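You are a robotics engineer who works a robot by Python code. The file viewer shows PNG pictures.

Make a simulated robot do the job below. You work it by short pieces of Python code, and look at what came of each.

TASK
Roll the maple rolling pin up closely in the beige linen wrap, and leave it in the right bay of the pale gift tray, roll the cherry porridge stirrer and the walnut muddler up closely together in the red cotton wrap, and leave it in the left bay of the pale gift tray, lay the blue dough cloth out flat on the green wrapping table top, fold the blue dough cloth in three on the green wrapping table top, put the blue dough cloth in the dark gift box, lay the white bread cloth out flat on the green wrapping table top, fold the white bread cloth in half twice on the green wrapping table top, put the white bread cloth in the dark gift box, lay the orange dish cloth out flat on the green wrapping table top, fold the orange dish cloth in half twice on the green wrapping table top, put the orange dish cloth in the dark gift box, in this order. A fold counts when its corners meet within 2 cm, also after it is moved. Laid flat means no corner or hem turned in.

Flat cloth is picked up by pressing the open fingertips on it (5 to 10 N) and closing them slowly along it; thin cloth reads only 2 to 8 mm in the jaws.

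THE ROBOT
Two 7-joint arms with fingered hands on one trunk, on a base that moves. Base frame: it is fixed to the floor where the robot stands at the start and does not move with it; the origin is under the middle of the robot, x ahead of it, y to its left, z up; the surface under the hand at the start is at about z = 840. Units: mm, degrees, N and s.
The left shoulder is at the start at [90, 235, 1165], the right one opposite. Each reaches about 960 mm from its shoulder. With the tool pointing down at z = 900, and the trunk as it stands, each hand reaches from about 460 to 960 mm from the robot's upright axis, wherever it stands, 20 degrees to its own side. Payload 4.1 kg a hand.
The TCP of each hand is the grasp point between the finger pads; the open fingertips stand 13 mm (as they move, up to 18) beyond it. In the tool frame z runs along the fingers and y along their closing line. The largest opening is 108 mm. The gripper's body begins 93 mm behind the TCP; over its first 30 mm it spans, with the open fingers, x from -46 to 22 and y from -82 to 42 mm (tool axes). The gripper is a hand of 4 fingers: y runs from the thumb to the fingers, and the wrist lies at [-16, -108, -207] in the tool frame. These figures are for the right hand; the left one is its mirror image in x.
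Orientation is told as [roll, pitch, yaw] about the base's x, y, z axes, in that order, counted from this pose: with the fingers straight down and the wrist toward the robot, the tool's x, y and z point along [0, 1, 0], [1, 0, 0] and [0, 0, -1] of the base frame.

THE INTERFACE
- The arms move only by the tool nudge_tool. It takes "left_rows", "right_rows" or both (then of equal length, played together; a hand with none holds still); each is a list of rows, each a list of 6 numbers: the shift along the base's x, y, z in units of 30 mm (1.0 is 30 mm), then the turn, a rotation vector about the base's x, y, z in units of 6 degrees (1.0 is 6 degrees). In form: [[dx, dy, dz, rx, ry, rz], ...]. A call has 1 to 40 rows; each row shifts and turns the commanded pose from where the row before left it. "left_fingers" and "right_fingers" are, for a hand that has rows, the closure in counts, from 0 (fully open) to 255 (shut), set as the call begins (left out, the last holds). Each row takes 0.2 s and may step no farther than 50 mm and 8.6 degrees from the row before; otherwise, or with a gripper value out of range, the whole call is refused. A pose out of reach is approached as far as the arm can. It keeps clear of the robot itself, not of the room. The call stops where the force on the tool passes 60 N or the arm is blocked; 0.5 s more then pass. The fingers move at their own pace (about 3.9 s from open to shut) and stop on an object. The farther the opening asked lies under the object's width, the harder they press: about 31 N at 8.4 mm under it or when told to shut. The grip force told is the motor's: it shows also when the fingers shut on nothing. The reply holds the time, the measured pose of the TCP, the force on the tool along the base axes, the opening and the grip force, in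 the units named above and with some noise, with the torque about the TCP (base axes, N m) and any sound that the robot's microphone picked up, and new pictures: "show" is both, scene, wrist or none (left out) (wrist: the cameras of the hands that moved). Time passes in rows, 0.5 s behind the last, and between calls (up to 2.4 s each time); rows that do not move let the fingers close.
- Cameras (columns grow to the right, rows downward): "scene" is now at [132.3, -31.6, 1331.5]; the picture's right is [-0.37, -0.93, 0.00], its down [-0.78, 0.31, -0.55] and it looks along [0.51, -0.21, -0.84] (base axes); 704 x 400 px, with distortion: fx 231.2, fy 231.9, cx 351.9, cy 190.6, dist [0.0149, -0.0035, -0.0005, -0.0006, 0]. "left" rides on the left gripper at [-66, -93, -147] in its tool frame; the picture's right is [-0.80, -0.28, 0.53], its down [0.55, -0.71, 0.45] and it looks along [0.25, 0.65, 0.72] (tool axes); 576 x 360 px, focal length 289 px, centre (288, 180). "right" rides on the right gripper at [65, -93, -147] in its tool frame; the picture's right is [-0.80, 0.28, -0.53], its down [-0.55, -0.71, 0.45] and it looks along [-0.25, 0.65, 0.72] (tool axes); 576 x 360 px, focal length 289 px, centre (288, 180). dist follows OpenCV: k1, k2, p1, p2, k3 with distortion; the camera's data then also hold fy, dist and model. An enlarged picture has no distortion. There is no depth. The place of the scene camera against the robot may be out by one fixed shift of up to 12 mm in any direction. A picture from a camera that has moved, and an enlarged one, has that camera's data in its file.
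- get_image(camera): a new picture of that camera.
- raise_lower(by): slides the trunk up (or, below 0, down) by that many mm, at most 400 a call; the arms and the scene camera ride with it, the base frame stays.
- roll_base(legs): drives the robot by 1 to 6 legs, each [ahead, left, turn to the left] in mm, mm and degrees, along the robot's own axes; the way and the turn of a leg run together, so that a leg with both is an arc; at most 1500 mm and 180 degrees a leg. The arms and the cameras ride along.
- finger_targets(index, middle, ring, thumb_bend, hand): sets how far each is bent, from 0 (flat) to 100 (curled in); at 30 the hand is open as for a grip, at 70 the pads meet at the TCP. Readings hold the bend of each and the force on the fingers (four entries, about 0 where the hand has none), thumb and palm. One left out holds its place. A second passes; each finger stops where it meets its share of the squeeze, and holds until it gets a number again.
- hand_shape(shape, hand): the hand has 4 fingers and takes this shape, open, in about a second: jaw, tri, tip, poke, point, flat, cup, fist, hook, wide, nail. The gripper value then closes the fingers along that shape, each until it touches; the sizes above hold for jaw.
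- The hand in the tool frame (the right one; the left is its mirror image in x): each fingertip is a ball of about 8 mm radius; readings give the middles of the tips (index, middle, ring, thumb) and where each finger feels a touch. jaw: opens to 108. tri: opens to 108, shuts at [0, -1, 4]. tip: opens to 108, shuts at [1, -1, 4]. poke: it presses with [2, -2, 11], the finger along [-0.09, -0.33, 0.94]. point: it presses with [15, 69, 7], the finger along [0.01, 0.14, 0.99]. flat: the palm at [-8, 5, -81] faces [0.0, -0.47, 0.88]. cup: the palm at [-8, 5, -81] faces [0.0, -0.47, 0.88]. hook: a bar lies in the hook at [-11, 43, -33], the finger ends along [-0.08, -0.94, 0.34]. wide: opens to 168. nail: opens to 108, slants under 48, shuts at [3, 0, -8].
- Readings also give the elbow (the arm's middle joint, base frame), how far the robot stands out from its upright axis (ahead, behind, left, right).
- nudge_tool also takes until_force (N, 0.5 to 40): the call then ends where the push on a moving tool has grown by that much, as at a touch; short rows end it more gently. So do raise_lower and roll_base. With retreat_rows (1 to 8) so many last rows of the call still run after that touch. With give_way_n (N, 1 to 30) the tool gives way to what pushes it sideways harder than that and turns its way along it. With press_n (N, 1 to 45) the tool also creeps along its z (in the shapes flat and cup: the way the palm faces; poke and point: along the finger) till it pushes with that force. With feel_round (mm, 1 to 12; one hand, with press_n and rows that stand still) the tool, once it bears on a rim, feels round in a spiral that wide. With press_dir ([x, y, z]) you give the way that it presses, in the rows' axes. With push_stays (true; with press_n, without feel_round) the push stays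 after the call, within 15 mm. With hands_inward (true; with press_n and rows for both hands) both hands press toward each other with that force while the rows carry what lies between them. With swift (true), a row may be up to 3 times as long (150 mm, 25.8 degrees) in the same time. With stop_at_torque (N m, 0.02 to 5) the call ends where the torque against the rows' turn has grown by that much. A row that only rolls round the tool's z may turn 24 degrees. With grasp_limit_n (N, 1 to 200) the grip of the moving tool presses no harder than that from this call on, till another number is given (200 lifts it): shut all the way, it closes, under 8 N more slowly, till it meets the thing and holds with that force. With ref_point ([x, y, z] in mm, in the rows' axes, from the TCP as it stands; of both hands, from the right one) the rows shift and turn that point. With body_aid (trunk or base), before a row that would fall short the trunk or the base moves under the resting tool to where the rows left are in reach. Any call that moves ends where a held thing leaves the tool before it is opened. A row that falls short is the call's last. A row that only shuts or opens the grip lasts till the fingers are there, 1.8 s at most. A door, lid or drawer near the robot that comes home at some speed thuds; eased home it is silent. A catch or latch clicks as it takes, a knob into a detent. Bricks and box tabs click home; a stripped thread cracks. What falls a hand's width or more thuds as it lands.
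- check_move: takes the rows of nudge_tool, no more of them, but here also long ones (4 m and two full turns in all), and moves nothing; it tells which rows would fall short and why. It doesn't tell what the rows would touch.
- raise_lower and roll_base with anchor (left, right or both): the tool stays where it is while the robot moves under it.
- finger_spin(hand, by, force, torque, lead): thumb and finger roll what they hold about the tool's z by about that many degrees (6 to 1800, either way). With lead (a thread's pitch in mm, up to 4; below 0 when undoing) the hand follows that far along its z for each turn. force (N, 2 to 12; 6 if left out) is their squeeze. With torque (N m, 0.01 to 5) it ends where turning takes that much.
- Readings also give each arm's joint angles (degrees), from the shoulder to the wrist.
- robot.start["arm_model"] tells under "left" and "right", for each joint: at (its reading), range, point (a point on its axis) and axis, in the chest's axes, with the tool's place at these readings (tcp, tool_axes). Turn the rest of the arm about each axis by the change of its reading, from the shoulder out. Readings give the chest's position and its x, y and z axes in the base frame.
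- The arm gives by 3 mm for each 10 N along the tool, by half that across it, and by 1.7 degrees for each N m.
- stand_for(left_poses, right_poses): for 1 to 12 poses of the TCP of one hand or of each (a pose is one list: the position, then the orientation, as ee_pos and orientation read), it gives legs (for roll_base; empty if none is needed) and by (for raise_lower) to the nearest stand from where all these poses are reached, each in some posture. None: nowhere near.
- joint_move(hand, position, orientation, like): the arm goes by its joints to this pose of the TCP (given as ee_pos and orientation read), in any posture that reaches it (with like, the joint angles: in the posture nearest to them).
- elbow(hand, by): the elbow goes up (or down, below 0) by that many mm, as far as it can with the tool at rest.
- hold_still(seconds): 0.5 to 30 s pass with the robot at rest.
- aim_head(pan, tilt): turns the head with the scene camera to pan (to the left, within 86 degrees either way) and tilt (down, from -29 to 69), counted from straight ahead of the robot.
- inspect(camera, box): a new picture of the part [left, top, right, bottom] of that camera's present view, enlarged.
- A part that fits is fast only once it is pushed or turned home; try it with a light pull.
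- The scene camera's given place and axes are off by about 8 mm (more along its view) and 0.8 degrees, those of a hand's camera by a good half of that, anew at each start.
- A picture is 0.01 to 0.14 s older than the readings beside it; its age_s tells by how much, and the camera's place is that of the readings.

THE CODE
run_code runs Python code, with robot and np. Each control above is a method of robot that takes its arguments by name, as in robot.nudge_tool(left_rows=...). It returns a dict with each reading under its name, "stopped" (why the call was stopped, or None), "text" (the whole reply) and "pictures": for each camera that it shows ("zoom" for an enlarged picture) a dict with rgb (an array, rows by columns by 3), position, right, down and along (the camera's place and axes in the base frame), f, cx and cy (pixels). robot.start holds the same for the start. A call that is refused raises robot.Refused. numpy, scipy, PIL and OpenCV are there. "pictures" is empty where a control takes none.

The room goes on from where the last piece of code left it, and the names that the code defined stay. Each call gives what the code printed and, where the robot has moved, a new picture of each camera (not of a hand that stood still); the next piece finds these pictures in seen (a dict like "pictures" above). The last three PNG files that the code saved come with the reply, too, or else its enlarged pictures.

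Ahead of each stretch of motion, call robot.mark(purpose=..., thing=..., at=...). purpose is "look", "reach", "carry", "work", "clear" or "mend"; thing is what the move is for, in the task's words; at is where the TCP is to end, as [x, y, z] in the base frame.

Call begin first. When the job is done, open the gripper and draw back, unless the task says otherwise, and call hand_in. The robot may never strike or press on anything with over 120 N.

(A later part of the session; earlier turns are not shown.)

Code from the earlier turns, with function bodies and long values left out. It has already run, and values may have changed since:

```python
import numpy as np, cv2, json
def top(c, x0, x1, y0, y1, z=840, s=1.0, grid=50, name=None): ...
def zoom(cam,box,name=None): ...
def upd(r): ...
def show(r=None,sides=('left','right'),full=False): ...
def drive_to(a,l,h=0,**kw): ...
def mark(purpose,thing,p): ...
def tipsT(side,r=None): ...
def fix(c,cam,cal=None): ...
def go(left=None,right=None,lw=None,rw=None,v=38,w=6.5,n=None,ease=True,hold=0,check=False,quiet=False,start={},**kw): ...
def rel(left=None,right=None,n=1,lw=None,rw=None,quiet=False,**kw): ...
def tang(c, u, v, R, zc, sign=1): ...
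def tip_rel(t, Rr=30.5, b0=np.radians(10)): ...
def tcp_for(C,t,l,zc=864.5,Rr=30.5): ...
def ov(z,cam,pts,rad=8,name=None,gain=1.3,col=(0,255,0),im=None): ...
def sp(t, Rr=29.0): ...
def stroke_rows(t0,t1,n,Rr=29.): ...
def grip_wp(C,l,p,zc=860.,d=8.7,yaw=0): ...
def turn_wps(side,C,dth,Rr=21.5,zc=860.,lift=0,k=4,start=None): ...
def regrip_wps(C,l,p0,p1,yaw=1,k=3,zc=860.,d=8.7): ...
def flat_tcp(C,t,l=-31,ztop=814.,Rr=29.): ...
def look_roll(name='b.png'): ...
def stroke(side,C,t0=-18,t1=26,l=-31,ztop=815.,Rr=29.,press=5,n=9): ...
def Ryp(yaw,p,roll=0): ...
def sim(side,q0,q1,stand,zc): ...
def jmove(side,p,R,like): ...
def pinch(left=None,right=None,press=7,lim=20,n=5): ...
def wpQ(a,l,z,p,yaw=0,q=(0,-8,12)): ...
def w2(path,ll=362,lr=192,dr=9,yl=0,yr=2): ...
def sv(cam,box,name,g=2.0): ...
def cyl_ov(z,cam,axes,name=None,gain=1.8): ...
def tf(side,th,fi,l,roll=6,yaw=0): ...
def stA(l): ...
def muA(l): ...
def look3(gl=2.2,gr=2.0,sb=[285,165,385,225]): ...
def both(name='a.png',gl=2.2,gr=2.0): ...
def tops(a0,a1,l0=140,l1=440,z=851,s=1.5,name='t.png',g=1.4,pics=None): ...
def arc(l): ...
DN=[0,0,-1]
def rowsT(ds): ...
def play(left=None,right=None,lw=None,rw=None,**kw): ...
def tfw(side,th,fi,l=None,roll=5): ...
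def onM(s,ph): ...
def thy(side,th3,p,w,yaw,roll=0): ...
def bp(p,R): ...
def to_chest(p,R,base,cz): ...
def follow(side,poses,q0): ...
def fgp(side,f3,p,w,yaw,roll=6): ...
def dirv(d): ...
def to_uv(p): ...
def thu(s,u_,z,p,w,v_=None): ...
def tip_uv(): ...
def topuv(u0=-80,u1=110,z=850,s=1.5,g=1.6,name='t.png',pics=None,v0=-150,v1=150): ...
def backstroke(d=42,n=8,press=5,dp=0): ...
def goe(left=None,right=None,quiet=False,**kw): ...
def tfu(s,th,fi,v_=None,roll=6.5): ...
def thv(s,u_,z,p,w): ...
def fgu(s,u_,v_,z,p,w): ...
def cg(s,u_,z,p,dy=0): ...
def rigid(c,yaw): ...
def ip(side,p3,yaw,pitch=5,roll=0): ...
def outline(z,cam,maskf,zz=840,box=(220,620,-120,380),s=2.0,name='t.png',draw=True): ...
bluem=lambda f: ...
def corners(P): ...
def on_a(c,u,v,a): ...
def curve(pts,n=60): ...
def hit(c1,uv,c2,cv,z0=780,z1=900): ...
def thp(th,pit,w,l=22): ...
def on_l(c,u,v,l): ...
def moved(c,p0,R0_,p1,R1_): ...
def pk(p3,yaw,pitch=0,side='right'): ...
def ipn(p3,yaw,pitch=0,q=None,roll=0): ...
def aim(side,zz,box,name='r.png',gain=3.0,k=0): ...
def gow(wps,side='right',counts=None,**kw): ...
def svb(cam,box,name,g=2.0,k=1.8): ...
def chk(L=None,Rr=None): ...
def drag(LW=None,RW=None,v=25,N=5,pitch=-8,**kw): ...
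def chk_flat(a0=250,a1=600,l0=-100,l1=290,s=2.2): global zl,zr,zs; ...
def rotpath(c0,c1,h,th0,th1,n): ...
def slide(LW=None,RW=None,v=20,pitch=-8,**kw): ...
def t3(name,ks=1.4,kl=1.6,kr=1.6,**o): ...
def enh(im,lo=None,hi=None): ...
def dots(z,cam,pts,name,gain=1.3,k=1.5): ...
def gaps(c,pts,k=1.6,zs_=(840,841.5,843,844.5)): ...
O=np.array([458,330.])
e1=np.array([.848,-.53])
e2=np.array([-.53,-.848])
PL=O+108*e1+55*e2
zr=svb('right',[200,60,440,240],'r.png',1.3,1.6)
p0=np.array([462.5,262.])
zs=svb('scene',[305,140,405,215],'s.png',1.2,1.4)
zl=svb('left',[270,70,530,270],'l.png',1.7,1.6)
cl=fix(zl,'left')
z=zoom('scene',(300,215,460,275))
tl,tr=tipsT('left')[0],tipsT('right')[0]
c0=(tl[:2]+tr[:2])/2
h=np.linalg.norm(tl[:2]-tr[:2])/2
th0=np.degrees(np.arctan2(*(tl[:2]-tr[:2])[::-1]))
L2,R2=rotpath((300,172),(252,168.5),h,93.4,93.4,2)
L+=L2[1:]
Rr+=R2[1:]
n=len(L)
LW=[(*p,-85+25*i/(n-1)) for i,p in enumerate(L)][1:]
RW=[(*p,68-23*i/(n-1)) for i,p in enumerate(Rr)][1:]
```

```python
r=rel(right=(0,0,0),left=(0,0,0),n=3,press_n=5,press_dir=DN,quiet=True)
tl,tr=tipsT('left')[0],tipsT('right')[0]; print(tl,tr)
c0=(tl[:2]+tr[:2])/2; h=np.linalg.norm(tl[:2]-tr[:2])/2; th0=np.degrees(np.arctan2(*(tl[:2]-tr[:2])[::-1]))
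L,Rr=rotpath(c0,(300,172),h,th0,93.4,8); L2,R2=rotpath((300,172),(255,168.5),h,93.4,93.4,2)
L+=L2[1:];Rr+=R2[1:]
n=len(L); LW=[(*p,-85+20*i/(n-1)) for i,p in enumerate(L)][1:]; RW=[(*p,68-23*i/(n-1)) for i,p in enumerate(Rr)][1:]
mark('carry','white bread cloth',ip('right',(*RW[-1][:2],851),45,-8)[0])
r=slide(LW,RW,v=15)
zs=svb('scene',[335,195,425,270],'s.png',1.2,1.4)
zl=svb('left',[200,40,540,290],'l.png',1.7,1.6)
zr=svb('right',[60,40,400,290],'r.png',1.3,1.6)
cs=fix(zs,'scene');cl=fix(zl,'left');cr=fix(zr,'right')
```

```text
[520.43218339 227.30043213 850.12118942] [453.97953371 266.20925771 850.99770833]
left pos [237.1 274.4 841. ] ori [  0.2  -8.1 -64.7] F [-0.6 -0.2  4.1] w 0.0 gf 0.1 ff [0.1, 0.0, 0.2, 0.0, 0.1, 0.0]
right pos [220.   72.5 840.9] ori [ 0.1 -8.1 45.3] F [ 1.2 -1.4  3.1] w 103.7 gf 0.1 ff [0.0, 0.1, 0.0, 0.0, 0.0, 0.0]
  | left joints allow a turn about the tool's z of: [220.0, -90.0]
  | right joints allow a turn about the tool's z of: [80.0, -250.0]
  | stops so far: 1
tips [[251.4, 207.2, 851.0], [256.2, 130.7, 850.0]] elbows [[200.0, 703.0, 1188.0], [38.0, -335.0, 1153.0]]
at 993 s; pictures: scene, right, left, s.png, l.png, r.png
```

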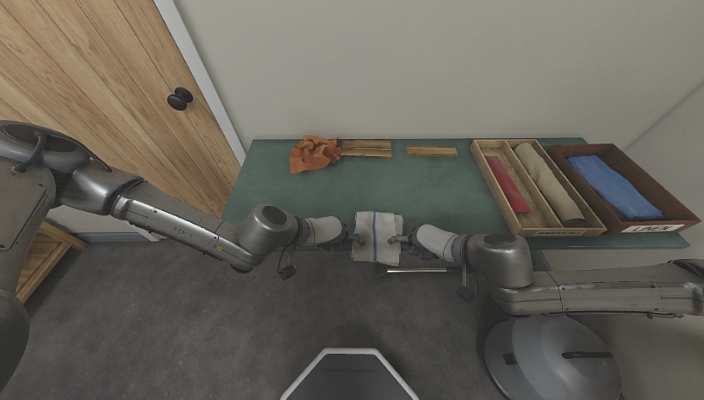

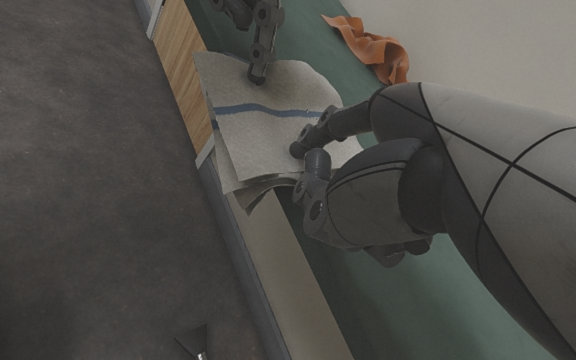

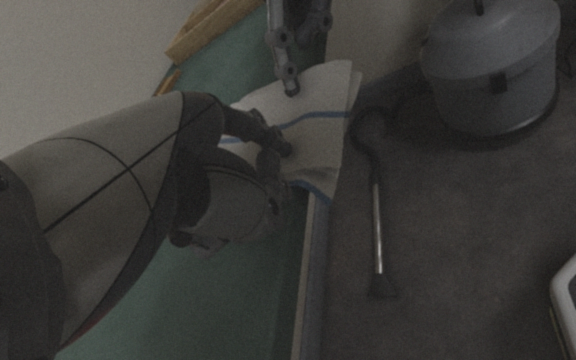

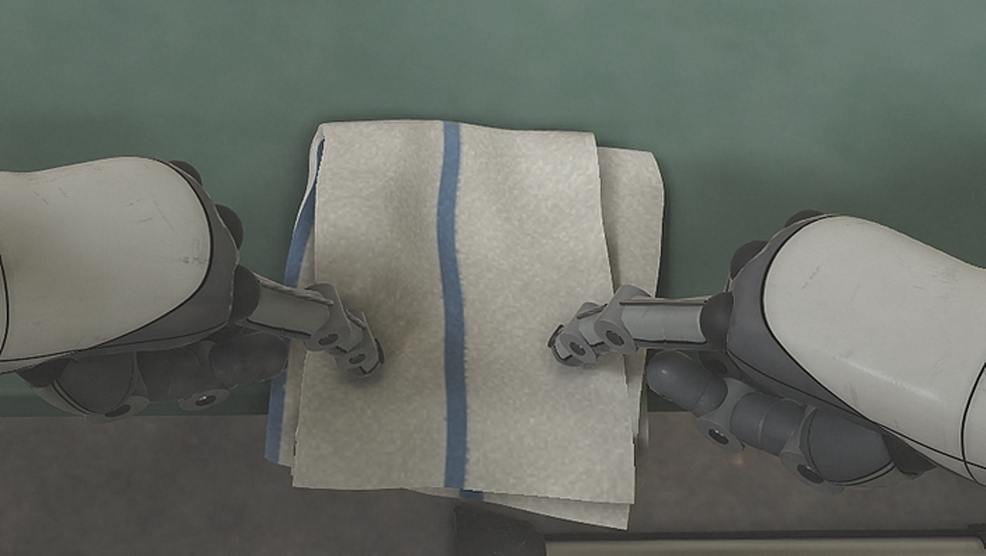

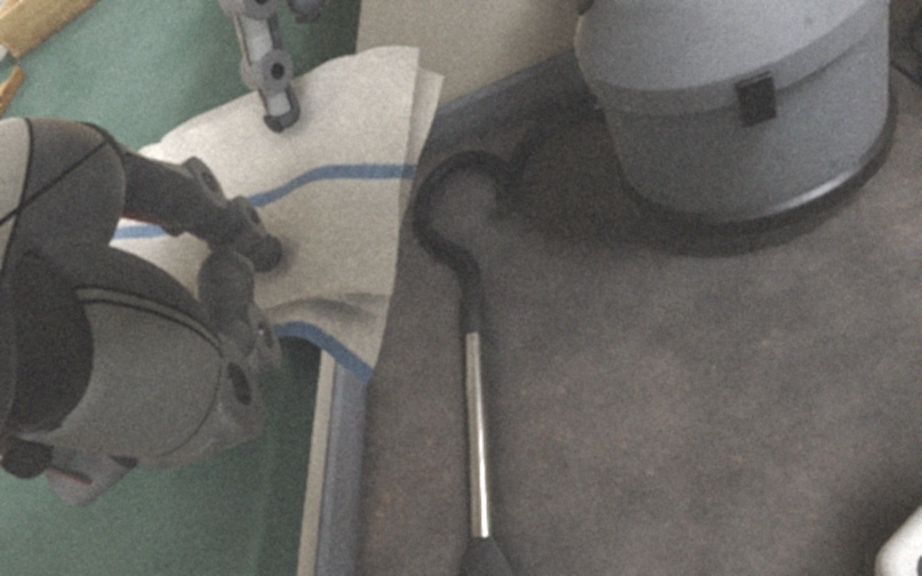

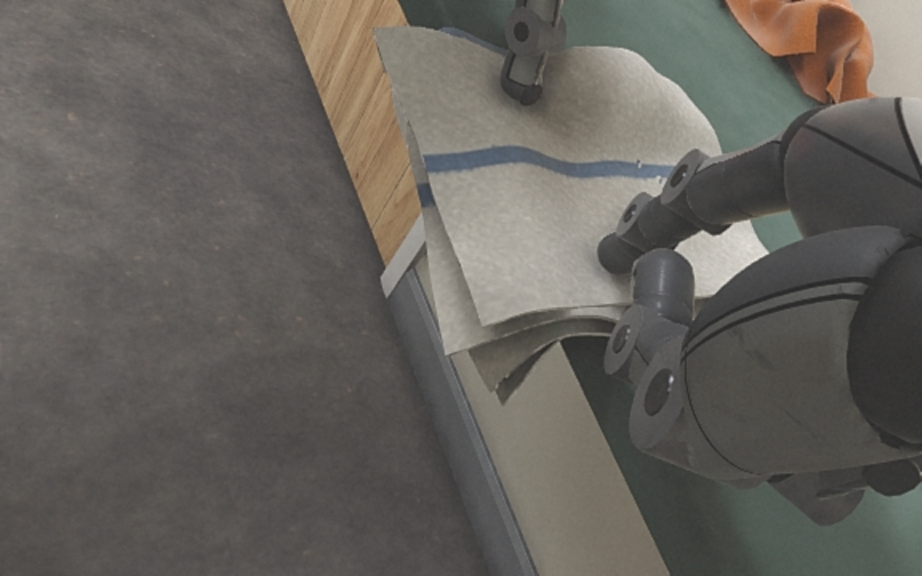

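```python
t3('c4',s=(634,504),r=(481,324),l=(418,46))
t3('c3',s=(627,529),r=(447,354),l=(443,76))
t3('stripe4',s=(455,488),r=(426,163),l=(403,171))
t3('stripe3',s=(470,499),r=(421,196),l=(415,171))
t3('base spine',s=(267,459),l=(368,379))
t3('flap spine',s=(293,487),r=(376,29),l=(390,296))
for uv in [(502,403),(495,391)]:
    print([on_a(cr,uv[0]/1.6,uv[1]/1.6,a).round(1).tolist() for a in (215,220,225,230)])
zs3=svb('scene',[385,235,410,268],'s.png',1.6,1.4)
show(full=True)
```

```text
c4 [200.8 112.5 838.9] [[-0.2, -4.1], [-2.0, 0.3], [1.8, -0.7]]
c3 [198.1 112.9 822.6] [[-0.5, -4.1], [-2.7, 0.8], [1.2, -0.7]]
stripe4 [208.  174.9 834.8] [[0.6, -2.9], [-4.2, 0.3], [-1.1, -0.4]]
stripe3 [207.2 168.4 827.1] [[1.6, -3.3], [-4.3, -0.4], [-0.7, 0.3]]
base spine [226.1 242.9 814.6] [[0.0, 0.0], [-0.0, 0.0]]
flap spine [207.6 232.3 838.7] [[2.3, -4.1], [-5.5, -0.9], [-1.6, 0.6]]
[[215.0, 97.6, 817.3], [220.0, 100.1, 810.8], [225.0, 102.7, 804.4], [230.0, 105.3, 798.0]]
[[215.0, 102.1, 816.4], [220.0, 104.9, 810.0], [225.0, 107.6, 803.5], [230.0, 110.4, 797.1]]
left pos [237.1 274.4 841. ] ori [  0.2  -8.1 -64.7] F [-0.6 -0.2  4.1] w 0.0 gf 0.1 ff [0.1, 0.0, 0.2, 0.0, 0.1, 0.0]
   q [68.4, 52.4, -115.0, 126.3, -10.0, -31.6, 82.9] elbow [ 200.  703. 1188.] tips [[251.4, 207.2, 851.0], [239.7, 294.0, 899.4], [252.0, 304.2, 907.5], [239.6, 243.2, 875.3]]
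right pos [220.   72.5 840.9] ori [ 0.1 -8.1 45.3] F [ 1.2 -1.4  3.1] w 103.7 gf 0.1 ff [0.0, 0.1, 0.0, 0.0, 0.0, 0.0]
   q [38.9, 72.2, -92.2, 135.2, -9.1, -36.6, 71.7] elbow [  38. -335. 1153.] tips [[256.2, 130.7, 850.0], [216.3, 53.3, 900.9], [224.5, 39.0, 907.3], [233.3, 101.0, 875.1]]
  | left joints allow a turn about the tool's z of: [220.0, -90.0]
  | right joints allow a turn about the tool's z of: [80.0, -250.0]
  | stops so far: 1
at 993 s; pictures: s.png
```

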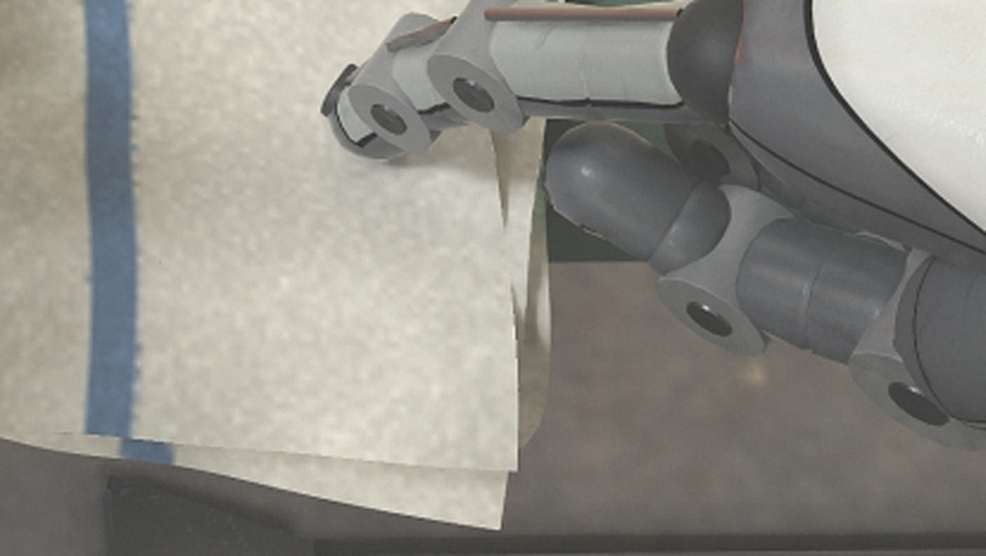

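```python
YW=22; tl_=np.tan(np.radians(YW))
def thp(a,z,p,w=62,l0=150): return thy('right',(a,l0+(a-222)*tl_,z),p,w,YW)
W1=[ip('right',(254,130,866),43,-8),(np.array([205,118,905.]),Ryp(22,-20))]
W2=[(np.array([194,136,885.]),Ryp(22,-45)),thp(183,812,-62),thp(197,796,-66)]
W3=[thp(206,792,-66),thp(237,792,-66),thp(235,803,-66),thp(228,813,-65),thp(222,825,-64)]
chk(None,W1+W2+W3)
mark('reach','white bread cloth',W2[-1][0])
r=goe(right=W1,v=22,quiet=True)
r=upd(robot.hand_shape(shape='jaw',hand='right'))
r=goe(right=W2,rw=62,v=20,w=6,hold=1,grasp_limit_n=12)
show(sides=['right'],full=True)
zr=svb('right',[100,40,440,290],'r.png',1.6,1.6)
zl=svb('left',[200,40,540,290],'l.png',1.9,1.6)
cl=fix(zl,'left');cr=fix(zr,'right')
```

```text
right hand would fall short: row 2 (row 2: joint 3, 4 at its end (1 is at the shoulder); short by 5.0 mm and 2.0 degrees; another posture of the arm reaches the last pose; with body_aid the robot looks for a place from which the rows are in reach)
right pos [208.9 147.1 833.2] ori [  0.2 -66.   21.6] F [ 3.1 -0.8 -1.1] w 63.2 gf 0.0 ff [0.0, 0.1, 0.0, 0.0, 0.0, 0.1]
  | right joints allow a turn about the tool's z of: [170.0, -240.0]
  | stops so far: 1
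right pos [208.9 147.1 833.2] ori [  0.2 -66.   21.6] F [ 3.1 -0.8 -1.1] w 63.2 gf 0.0 ff [0.0, 0.1, 0.0, 0.0, 0.0, 0.1]
   q [36.2, 42.2, -116.2, 102.6, -83.9, -95.6, 129.4] elbow [  86. -216. 1004.] tips [[225.1, 163.3, 866.2], [231.5, 145.3, 865.9], [233.6, 127.6, 869.5], [197.8, 138.2, 796.1]]
  | right joints allow a turn about the tool's z of: [170.0, -240.0]
  | stops so far: 1
at 999 s; pictures: scene, right, left, r.png, l.png
```

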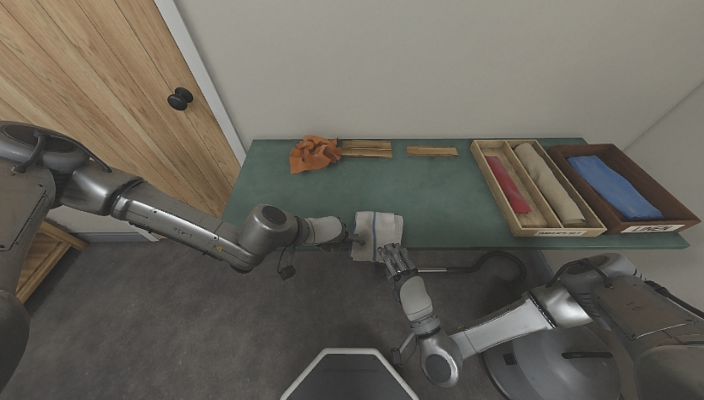

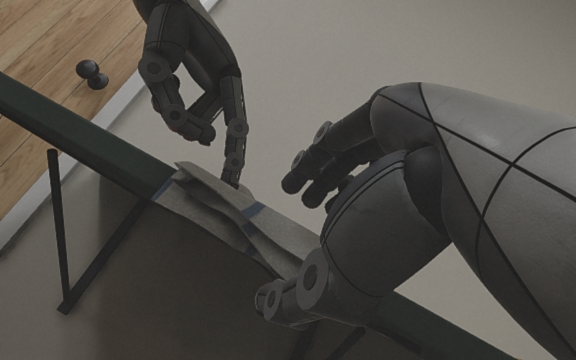

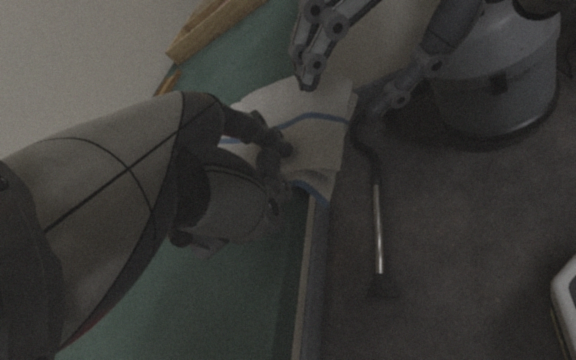

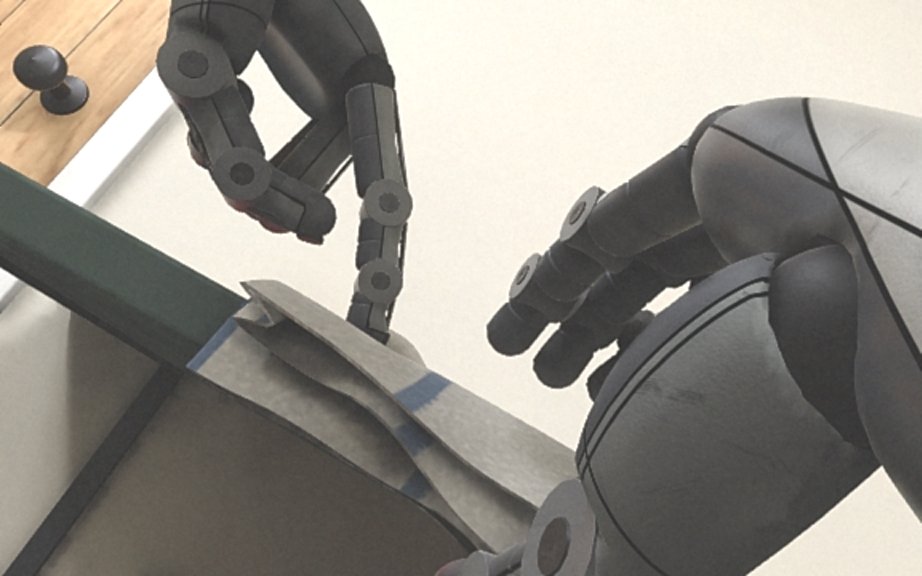

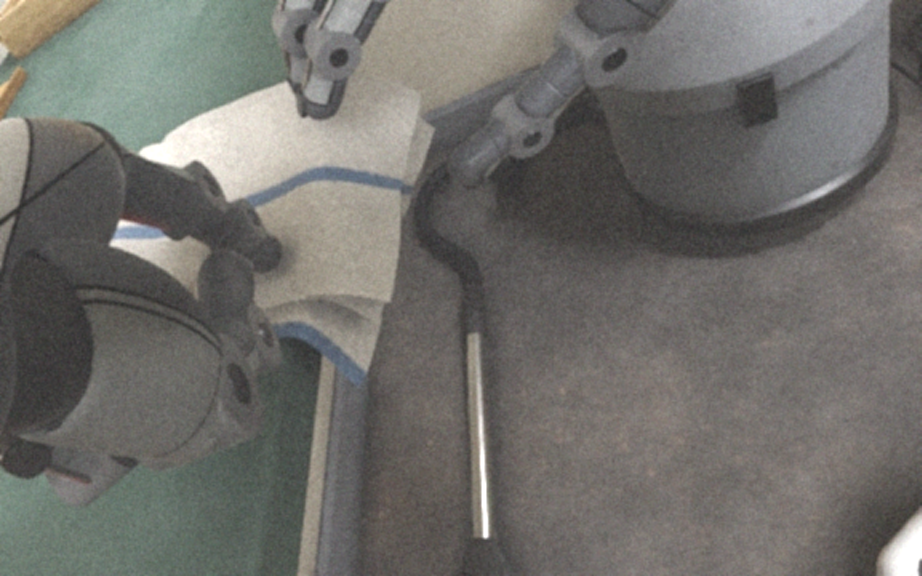

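```python
t3('base spine',r=(188,367),l=(360,385))
for uv in [(300,428),(408,497),(445,522),(480,552)]:
    print(uv,[on_a(cr,uv[0]/1.6,uv[1]/1.6,a).round(0).tolist() for a in (215,222,229,236)])
zr2=svb('right',[200,200,360,330],'r.png',2.4,1.6)
zs=svb('scene',[335,195,425,270],'s.png',1.2,1.4)
```

```text
base spine [231.6 242.7 810.1] [[0.9, -0.1], [0.4, 0.6]]
(300, 428) [[215.0, 198.0, 810.0], [222.0, 200.0, 810.0], [229.0, 203.0, 810.0], [236.0, 205.0, 810.0]]
(408, 497) [[215.0, 163.0, 808.0], [222.0, 164.0, 808.0], [229.0, 165.0, 808.0], [236.0, 165.0, 808.0]]
(445, 522) [[215.0, 151.0, 807.0], [222.0, 152.0, 807.0], [229.0, 152.0, 807.0], [236.0, 152.0, 807.0]]
(480, 552) [[215.0, 140.0, 805.0], [222.0, 139.0, 805.0], [229.0, 139.0, 805.0], [236.0, 139.0, 805.0]]
at 999 s; pictures: r.png, s.png
```

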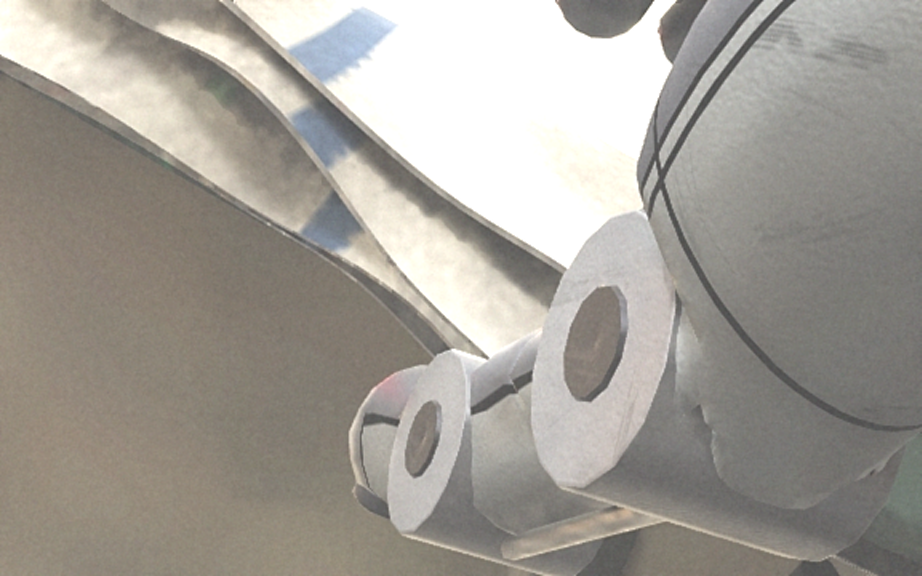

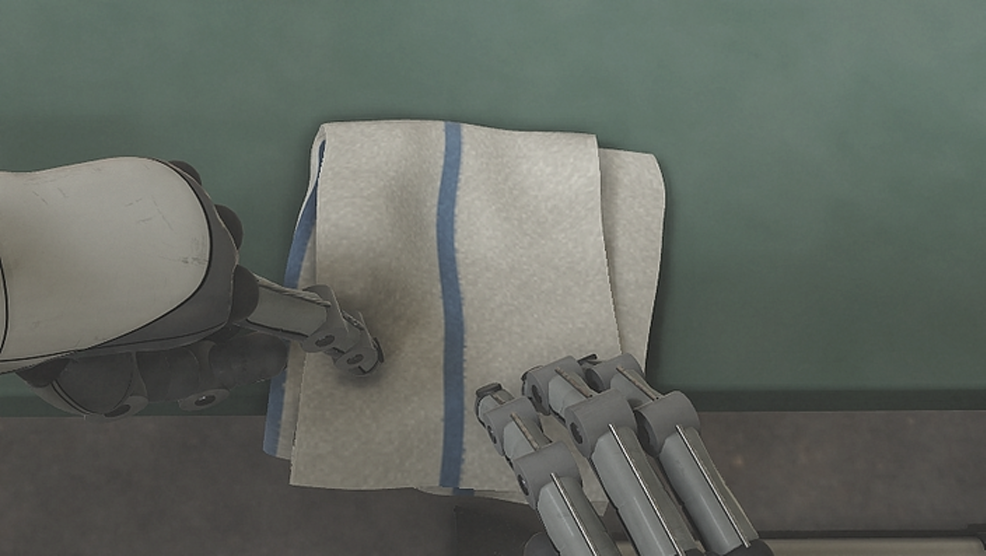

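```python
W3=[thp(205,787,-66,70),thp(242,787,-66,70),thp(240,798,-66,70),thp(231,807,-66,70),thp(226,816,-65,70),thp(222,826,-64,70)]
mark('reach','white bread cloth',W3[-1][0])
r=goe(right=W3,rw=70,v=8,hold=1)
show(sides=['right'],full=True)
zr=svb('right',[150,90,400,270],'r.png',1.9,1.6)
zl=svb('left',[240,40,440,220],'l.png',1.9,1.6)
zs=svb('scene',[335,195,425,270],'s.png',1.2,1.4)
cl=fix(zl,'left');cr=fix(zr,'right')
```

```text
right pos [236.8 157.9 866.8] ori [ -0.2 -64.1  22.4] F [ 3.1 -1.1 -2.9] w 72.0 gf 0.1 ff [0.1, 0.1, 0.0, 0.1, 0.0, 0.1]
  | right joints allow a turn about the tool's z of: [160.0, -260.0]
  | stops so far: 1
right pos [236.8 157.9 866.8] ori [ -0.2 -64.1  22.4] F [ 3.1 -1.1 -2.9] w 72.0 gf 0.1 ff [0.1, 0.1, 0.0, 0.1, 0.0, 0.1]
   q [40.7, 44.2, -114.8, 109.0, -79.4, -92.0, 126.3] elbow [ 108. -220. 1027.] tips [[254.7, 175.2, 902.6], [260.4, 157.1, 902.9], [265.4, 139.7, 905.3], [223.6, 148.0, 826.9]]
  | right joints allow a turn about the tool's z of: [160.0, -260.0]
  | stops so far: 1
at 1002 s; pictures: scene, right, r.png, l.png, s.png
```

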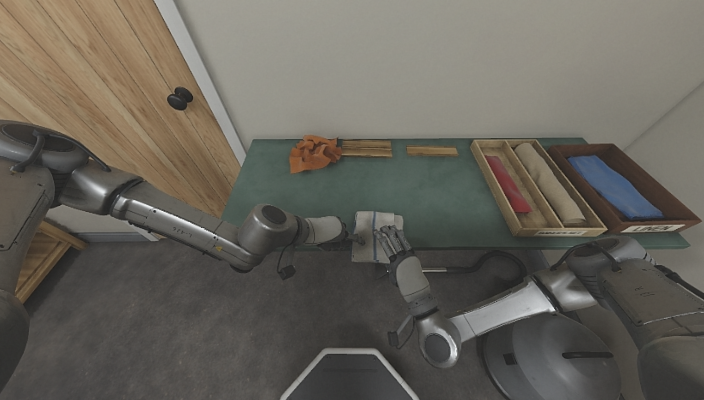

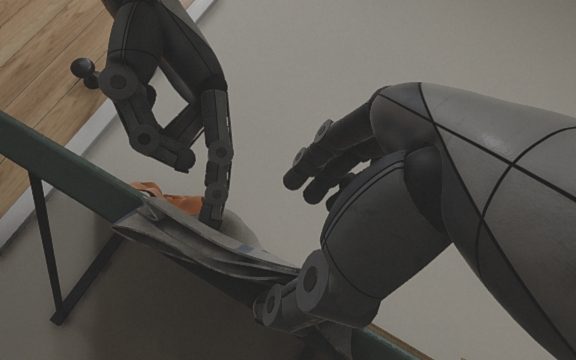

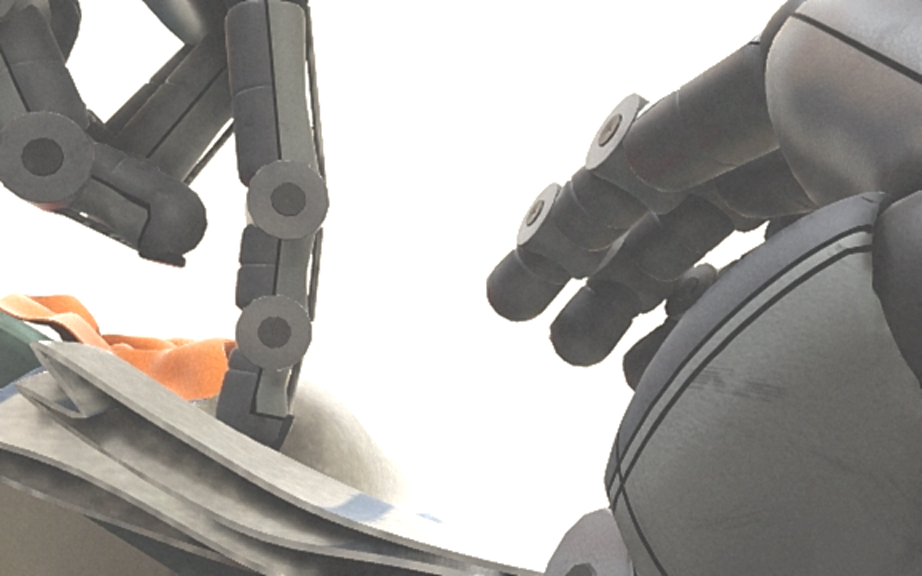

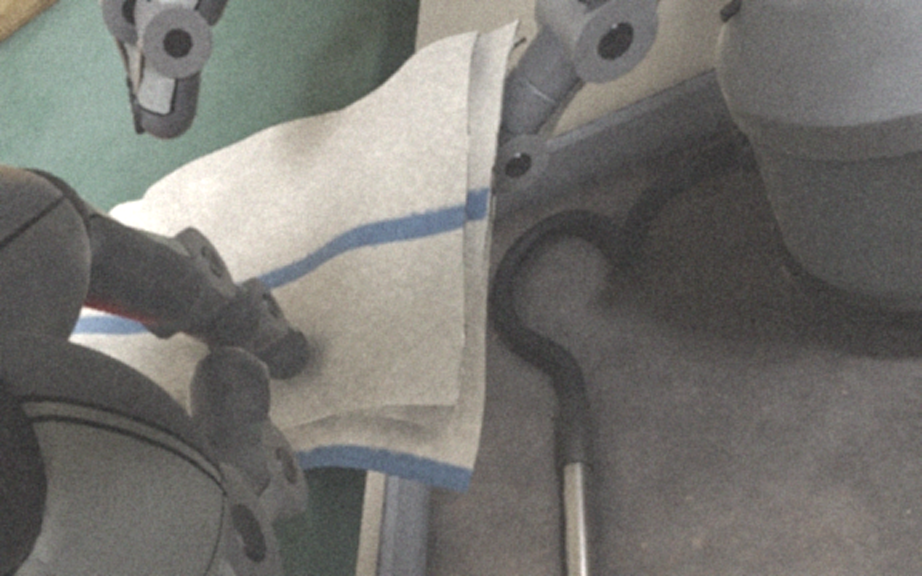

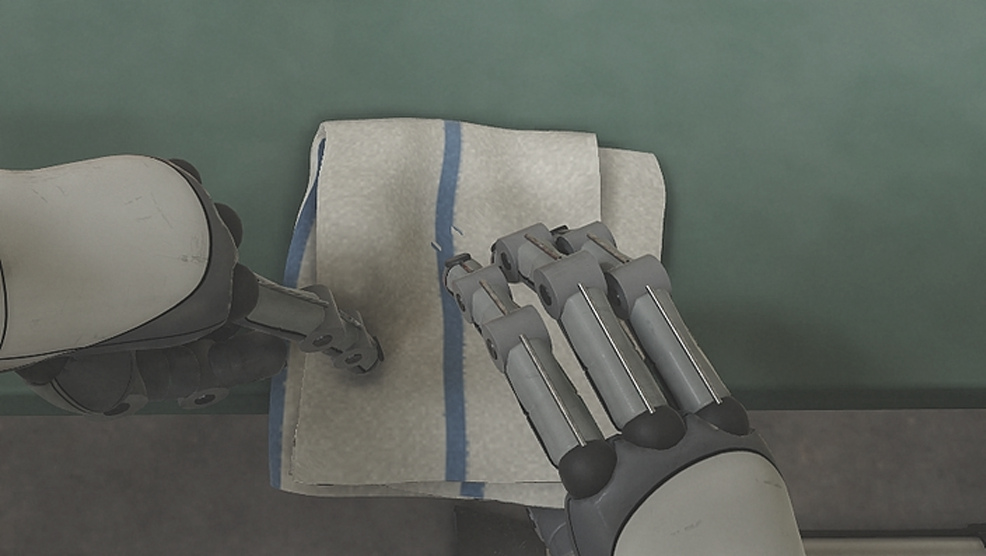

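```python
zr=svb('right',[200,220,360,330],'r0.png',2.4,1.6)
G=(np.array([225,152.5,846.]),Ryp(22,-62))
mark('reach','white bread cloth',G[0])
r=go(right=[G],rw=0,n=12,ease=False,hold=3,grasp_limit_n=12)
show(sides=['right'],full=True)
zr=svb('right',[200,130,360,260],'r.png',2.2,1.6)
zl=svb('left',[280,40,420,200],'l.png',1.9,1.6)
cl=fix(zl,'left');cr=fix(zr,'right')
```

```text
right pos [224.3 153.  848.5] ori [  0.6 -62.3  21.2] F [ 1.4 -0.2  5.4] w 0.0 gf 12.6 ff [0.0, 0.1, 0.0, 0.0, 0.0, 0.0]
  | right joints allow a turn about the tool's z of: [170.0, -260.0]
  | stops so far: 1
right pos [224.3 153.  848.5] ori [  0.6 -62.3  21.2] F [ 1.4 -0.2  5.4] w 0.0 gf 12.6 ff [0.0, 0.1, 0.0, 0.0, 0.0, 0.0]
   q [38.5, 44.0, -115.0, 107.8, -79.6, -92.0, 126.9] elbow [  97. -222. 1018.] tips [[227.1, 162.5, 848.4], [234.3, 147.7, 849.1], [236.9, 128.6, 849.8], [220.5, 151.2, 833.0]]
  | right joints allow a turn about the tool's z of: [170.0, -260.0]
  | stops so far: 1
at 1006 s; pictures: scene, right, r0.png, r.png, l.png
```

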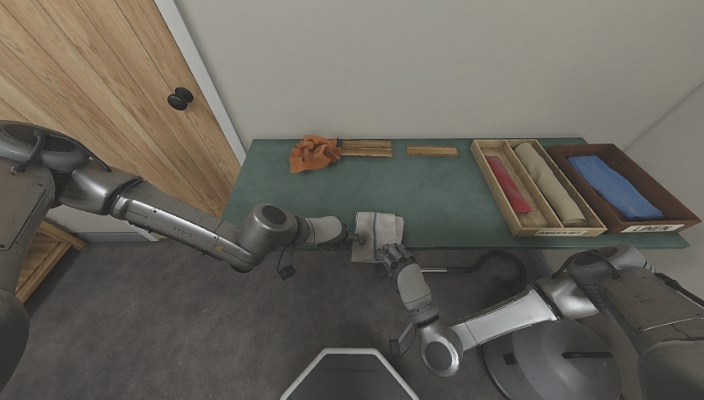

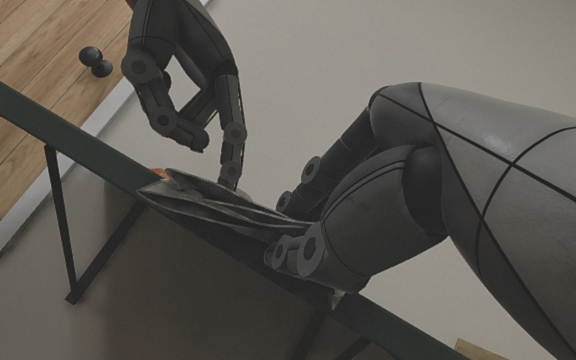

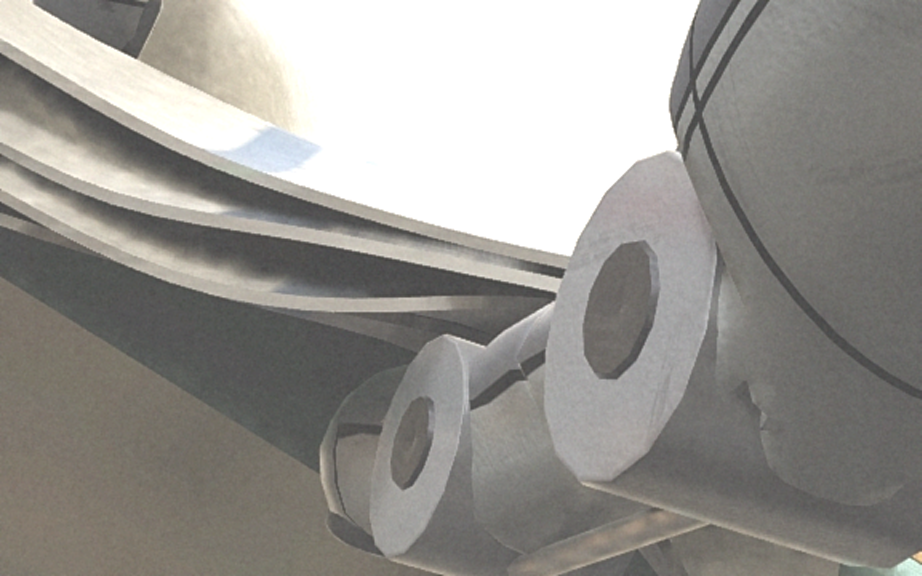

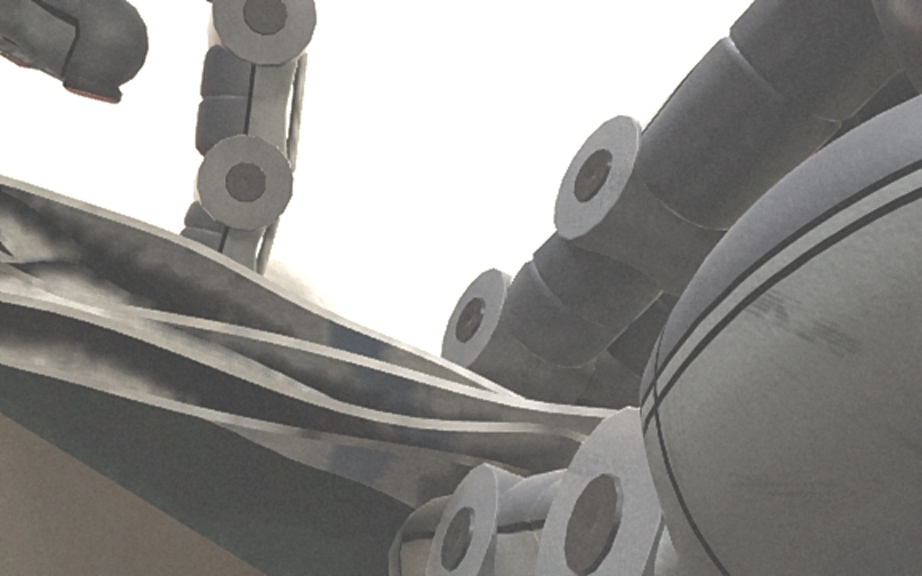

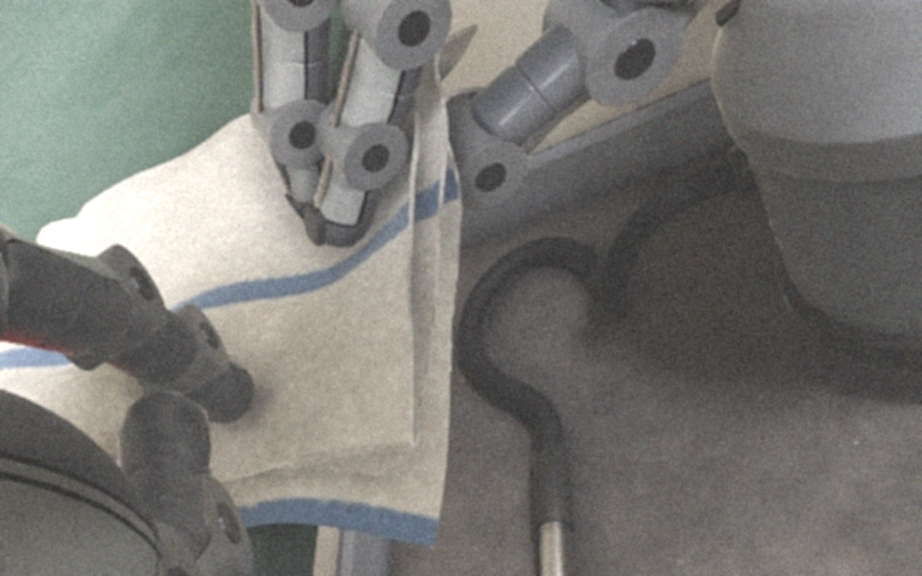

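```python
Lw=[ip('left',(252,210,875),-65,-8),ip('left',(262,250,915),-63,-8),ip('left',(280,300,945),-60,-8),ip('left',(300,340,965),-57,-8),ip('left',(320,370,975),-55,-8),ip('left',(330,380,980),-55,-8)]
Rw=[(np.array([224.5,153,849.]),Ryp(22,-62)),(np.array([230,152,880.]),Ryp(22,-57)),(np.array([258,148,925.]),Ryp(22,-47)),(np.array([300,135,970.]),Ryp(22,-37)),(np.array([355,100,1025.]),Ryp(22,-28)),(np.array([420,20,1085.]),Ryp(22,-22))]
chk(Lw,Rw)
```

```text
every row is in reach
at 1006 s; pictures: scene
```

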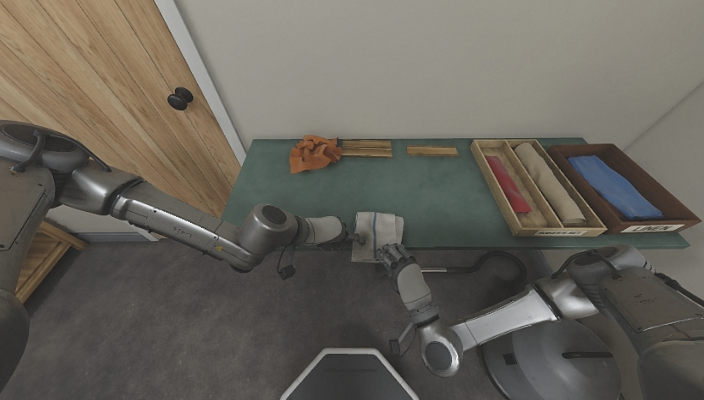

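```python
mark('carry','white bread cloth',Rw[-1][0])
r=go(left=Lw,right=Rw,v=18,w=5,hold=1)
show(sides=['right'],full=True)
zs=svb('scene',[370,95,470,215],'s.png',1.2,1.4)
zr=svb('right',[60,100,460,360],'r.png',1.6,1.6)
```

```text
left pos [303.7 443.8 968.4] ori [  0.   -7.5 -55.2] F [-1.5 -0.1  2. ] w 103.7 gf 0.2 ff [0.1, 0.1, 0.0, 0.1, 0.0, 0.0]
right pos [ 420.6   19.7 1082.5] ori [ -0.1 -21.7  22.2] F [ 0.3 -0.3 -1.2] w 0.0 gf 11.9 ff [0.1, 0.0, 0.0, 0.0, 0.0, 0.0]
  | left joints allow a turn about the tool's z of: [360.0, -50.0]
  | right joints allow a turn about the tool's z of: [100.0, -360.0]
  | stops so far: 1
right pos [ 420.6   19.7 1082.5] ori [ -0.1 -21.7  22.2] F [ 0.3 -0.3 -1.2] w 0.0 gf 11.9 ff [0.1, 0.0, 0.0, 0.0, 0.0, 0.0]
   q [87.7, 83.9, -107.6, 130.8, 6.8, -34.8, 98.3] elbow [  72. -322. 1348.] tips [[421.8, 28.5, 1080.0], [428.3, 13.9, 1078.5], [430.5, -5.1, 1082.1], [409.6, 14.9, 1073.2]]
  | left joints allow a turn about the tool's z of: [360.0, -50.0]
  | right joints allow a turn about the tool's z of: [100.0, -360.0]
  | stops so far: 1
at 1012 s; pictures: scene, right, left, s.png, r.png
```

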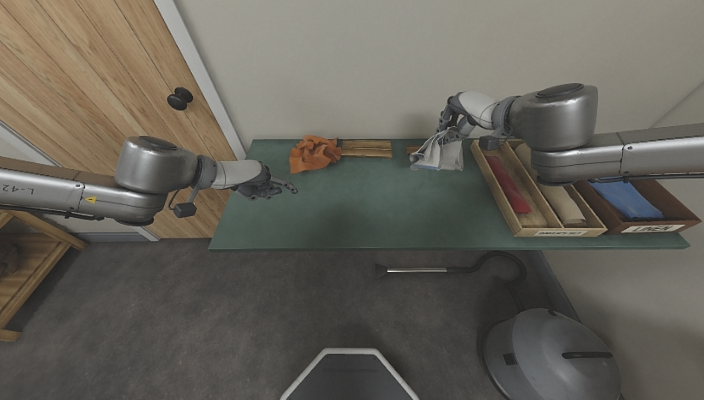

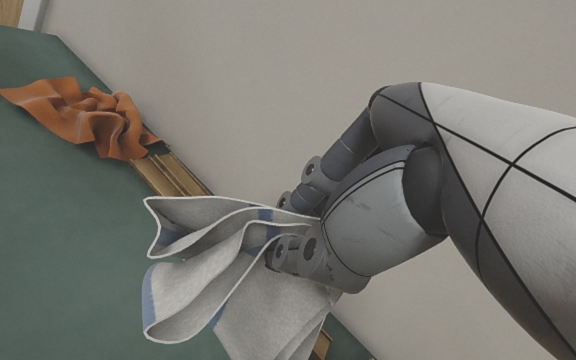

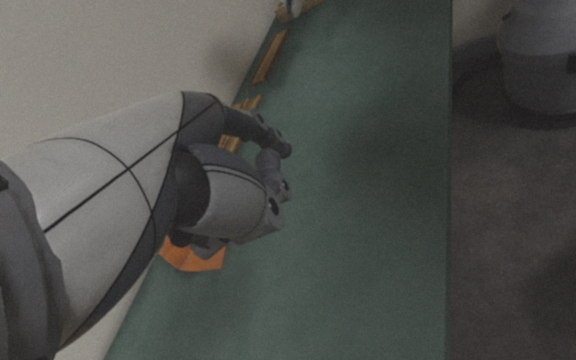

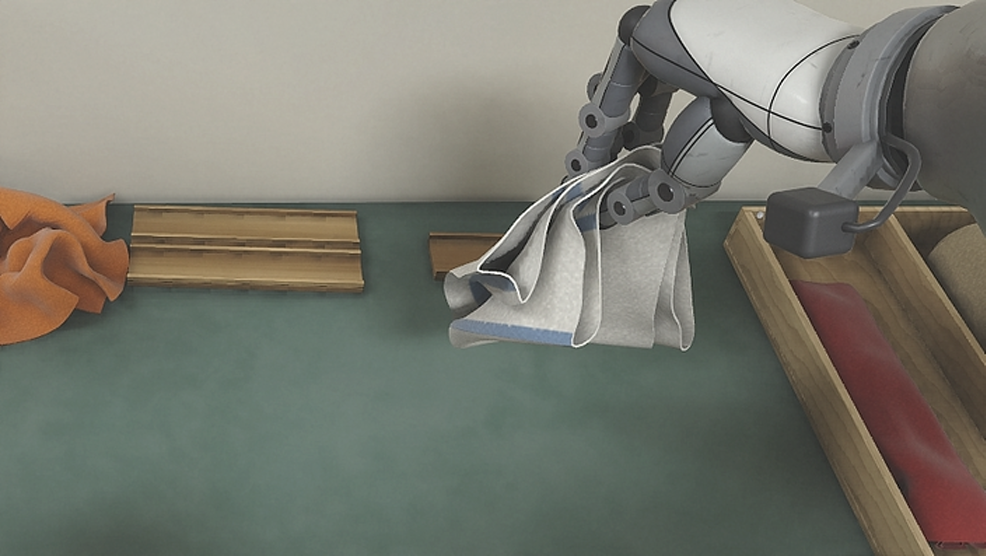

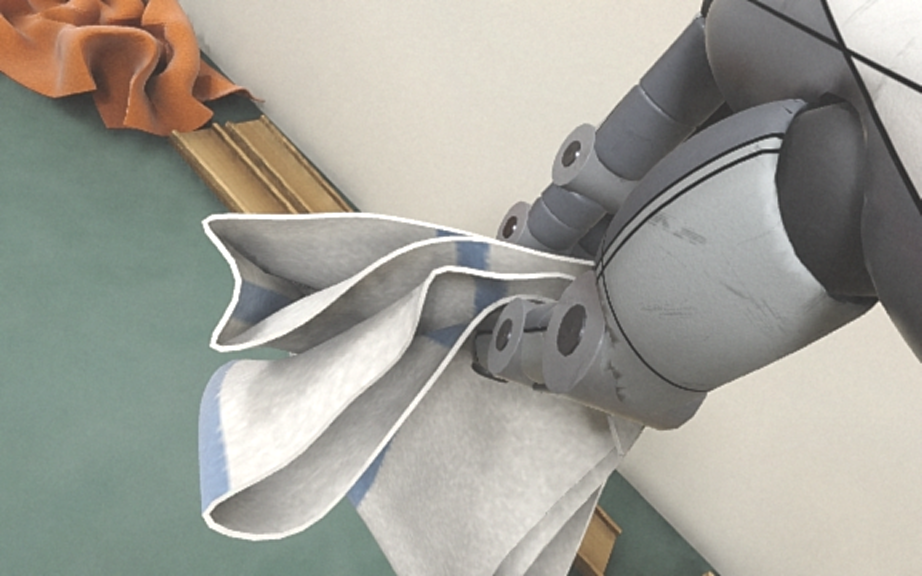

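```python
mark('carry','white bread cloth',(420,-245,1082))
r=drive_to(-195,-20,0)
show(full=True)
zs=svb('scene',[440,120,640,260],'s.png',1.2,1.4)
zr=svb('right',[0,0,576,360],'r.png',1.6,1.6)
```

```text
base [-197.4  -22.9    0.2]
left pos [300.6 183.3 968.5] ori [  0.   -7.5 -55. ] F [-1.  -0.5  1.4] w 103.7 gf 0.0 ff [0.1, 0.0, 0.1, 0.1, 0.0, 0.0]
   q [89.1, 82.9, -124.8, 132.0, 6.3, -10.8, 74.0] elbow [  78.  542. 1344.] tips [[327.3, 120.9, 977.0], [300.3, 202.7, 1027.0], [310.8, 214.8, 1035.2], [308.6, 152.7, 1002.6]]
right pos [ 419.2 -240.3 1082.4] ori [ -0.1 -21.7  22.4] F [-0.1 -0.4 -1.2] w 0.0 gf 12.0 ff [0.0, 0.0, 0.0, 0.0, 0.0, 0.0]
   q [87.7, 83.9, -107.6, 130.8, 6.7, -34.8, 98.3] elbow [  72. -583. 1348.] tips [[420.4, -231.5, 1079.9], [426.9, -246.1, 1078.4], [429.2, -265.2, 1082.0], [408.3, -245.2, 1073.1]]
  | stops so far: 1
at 1015 s; pictures: scene, right, left, s.png, r.png
```

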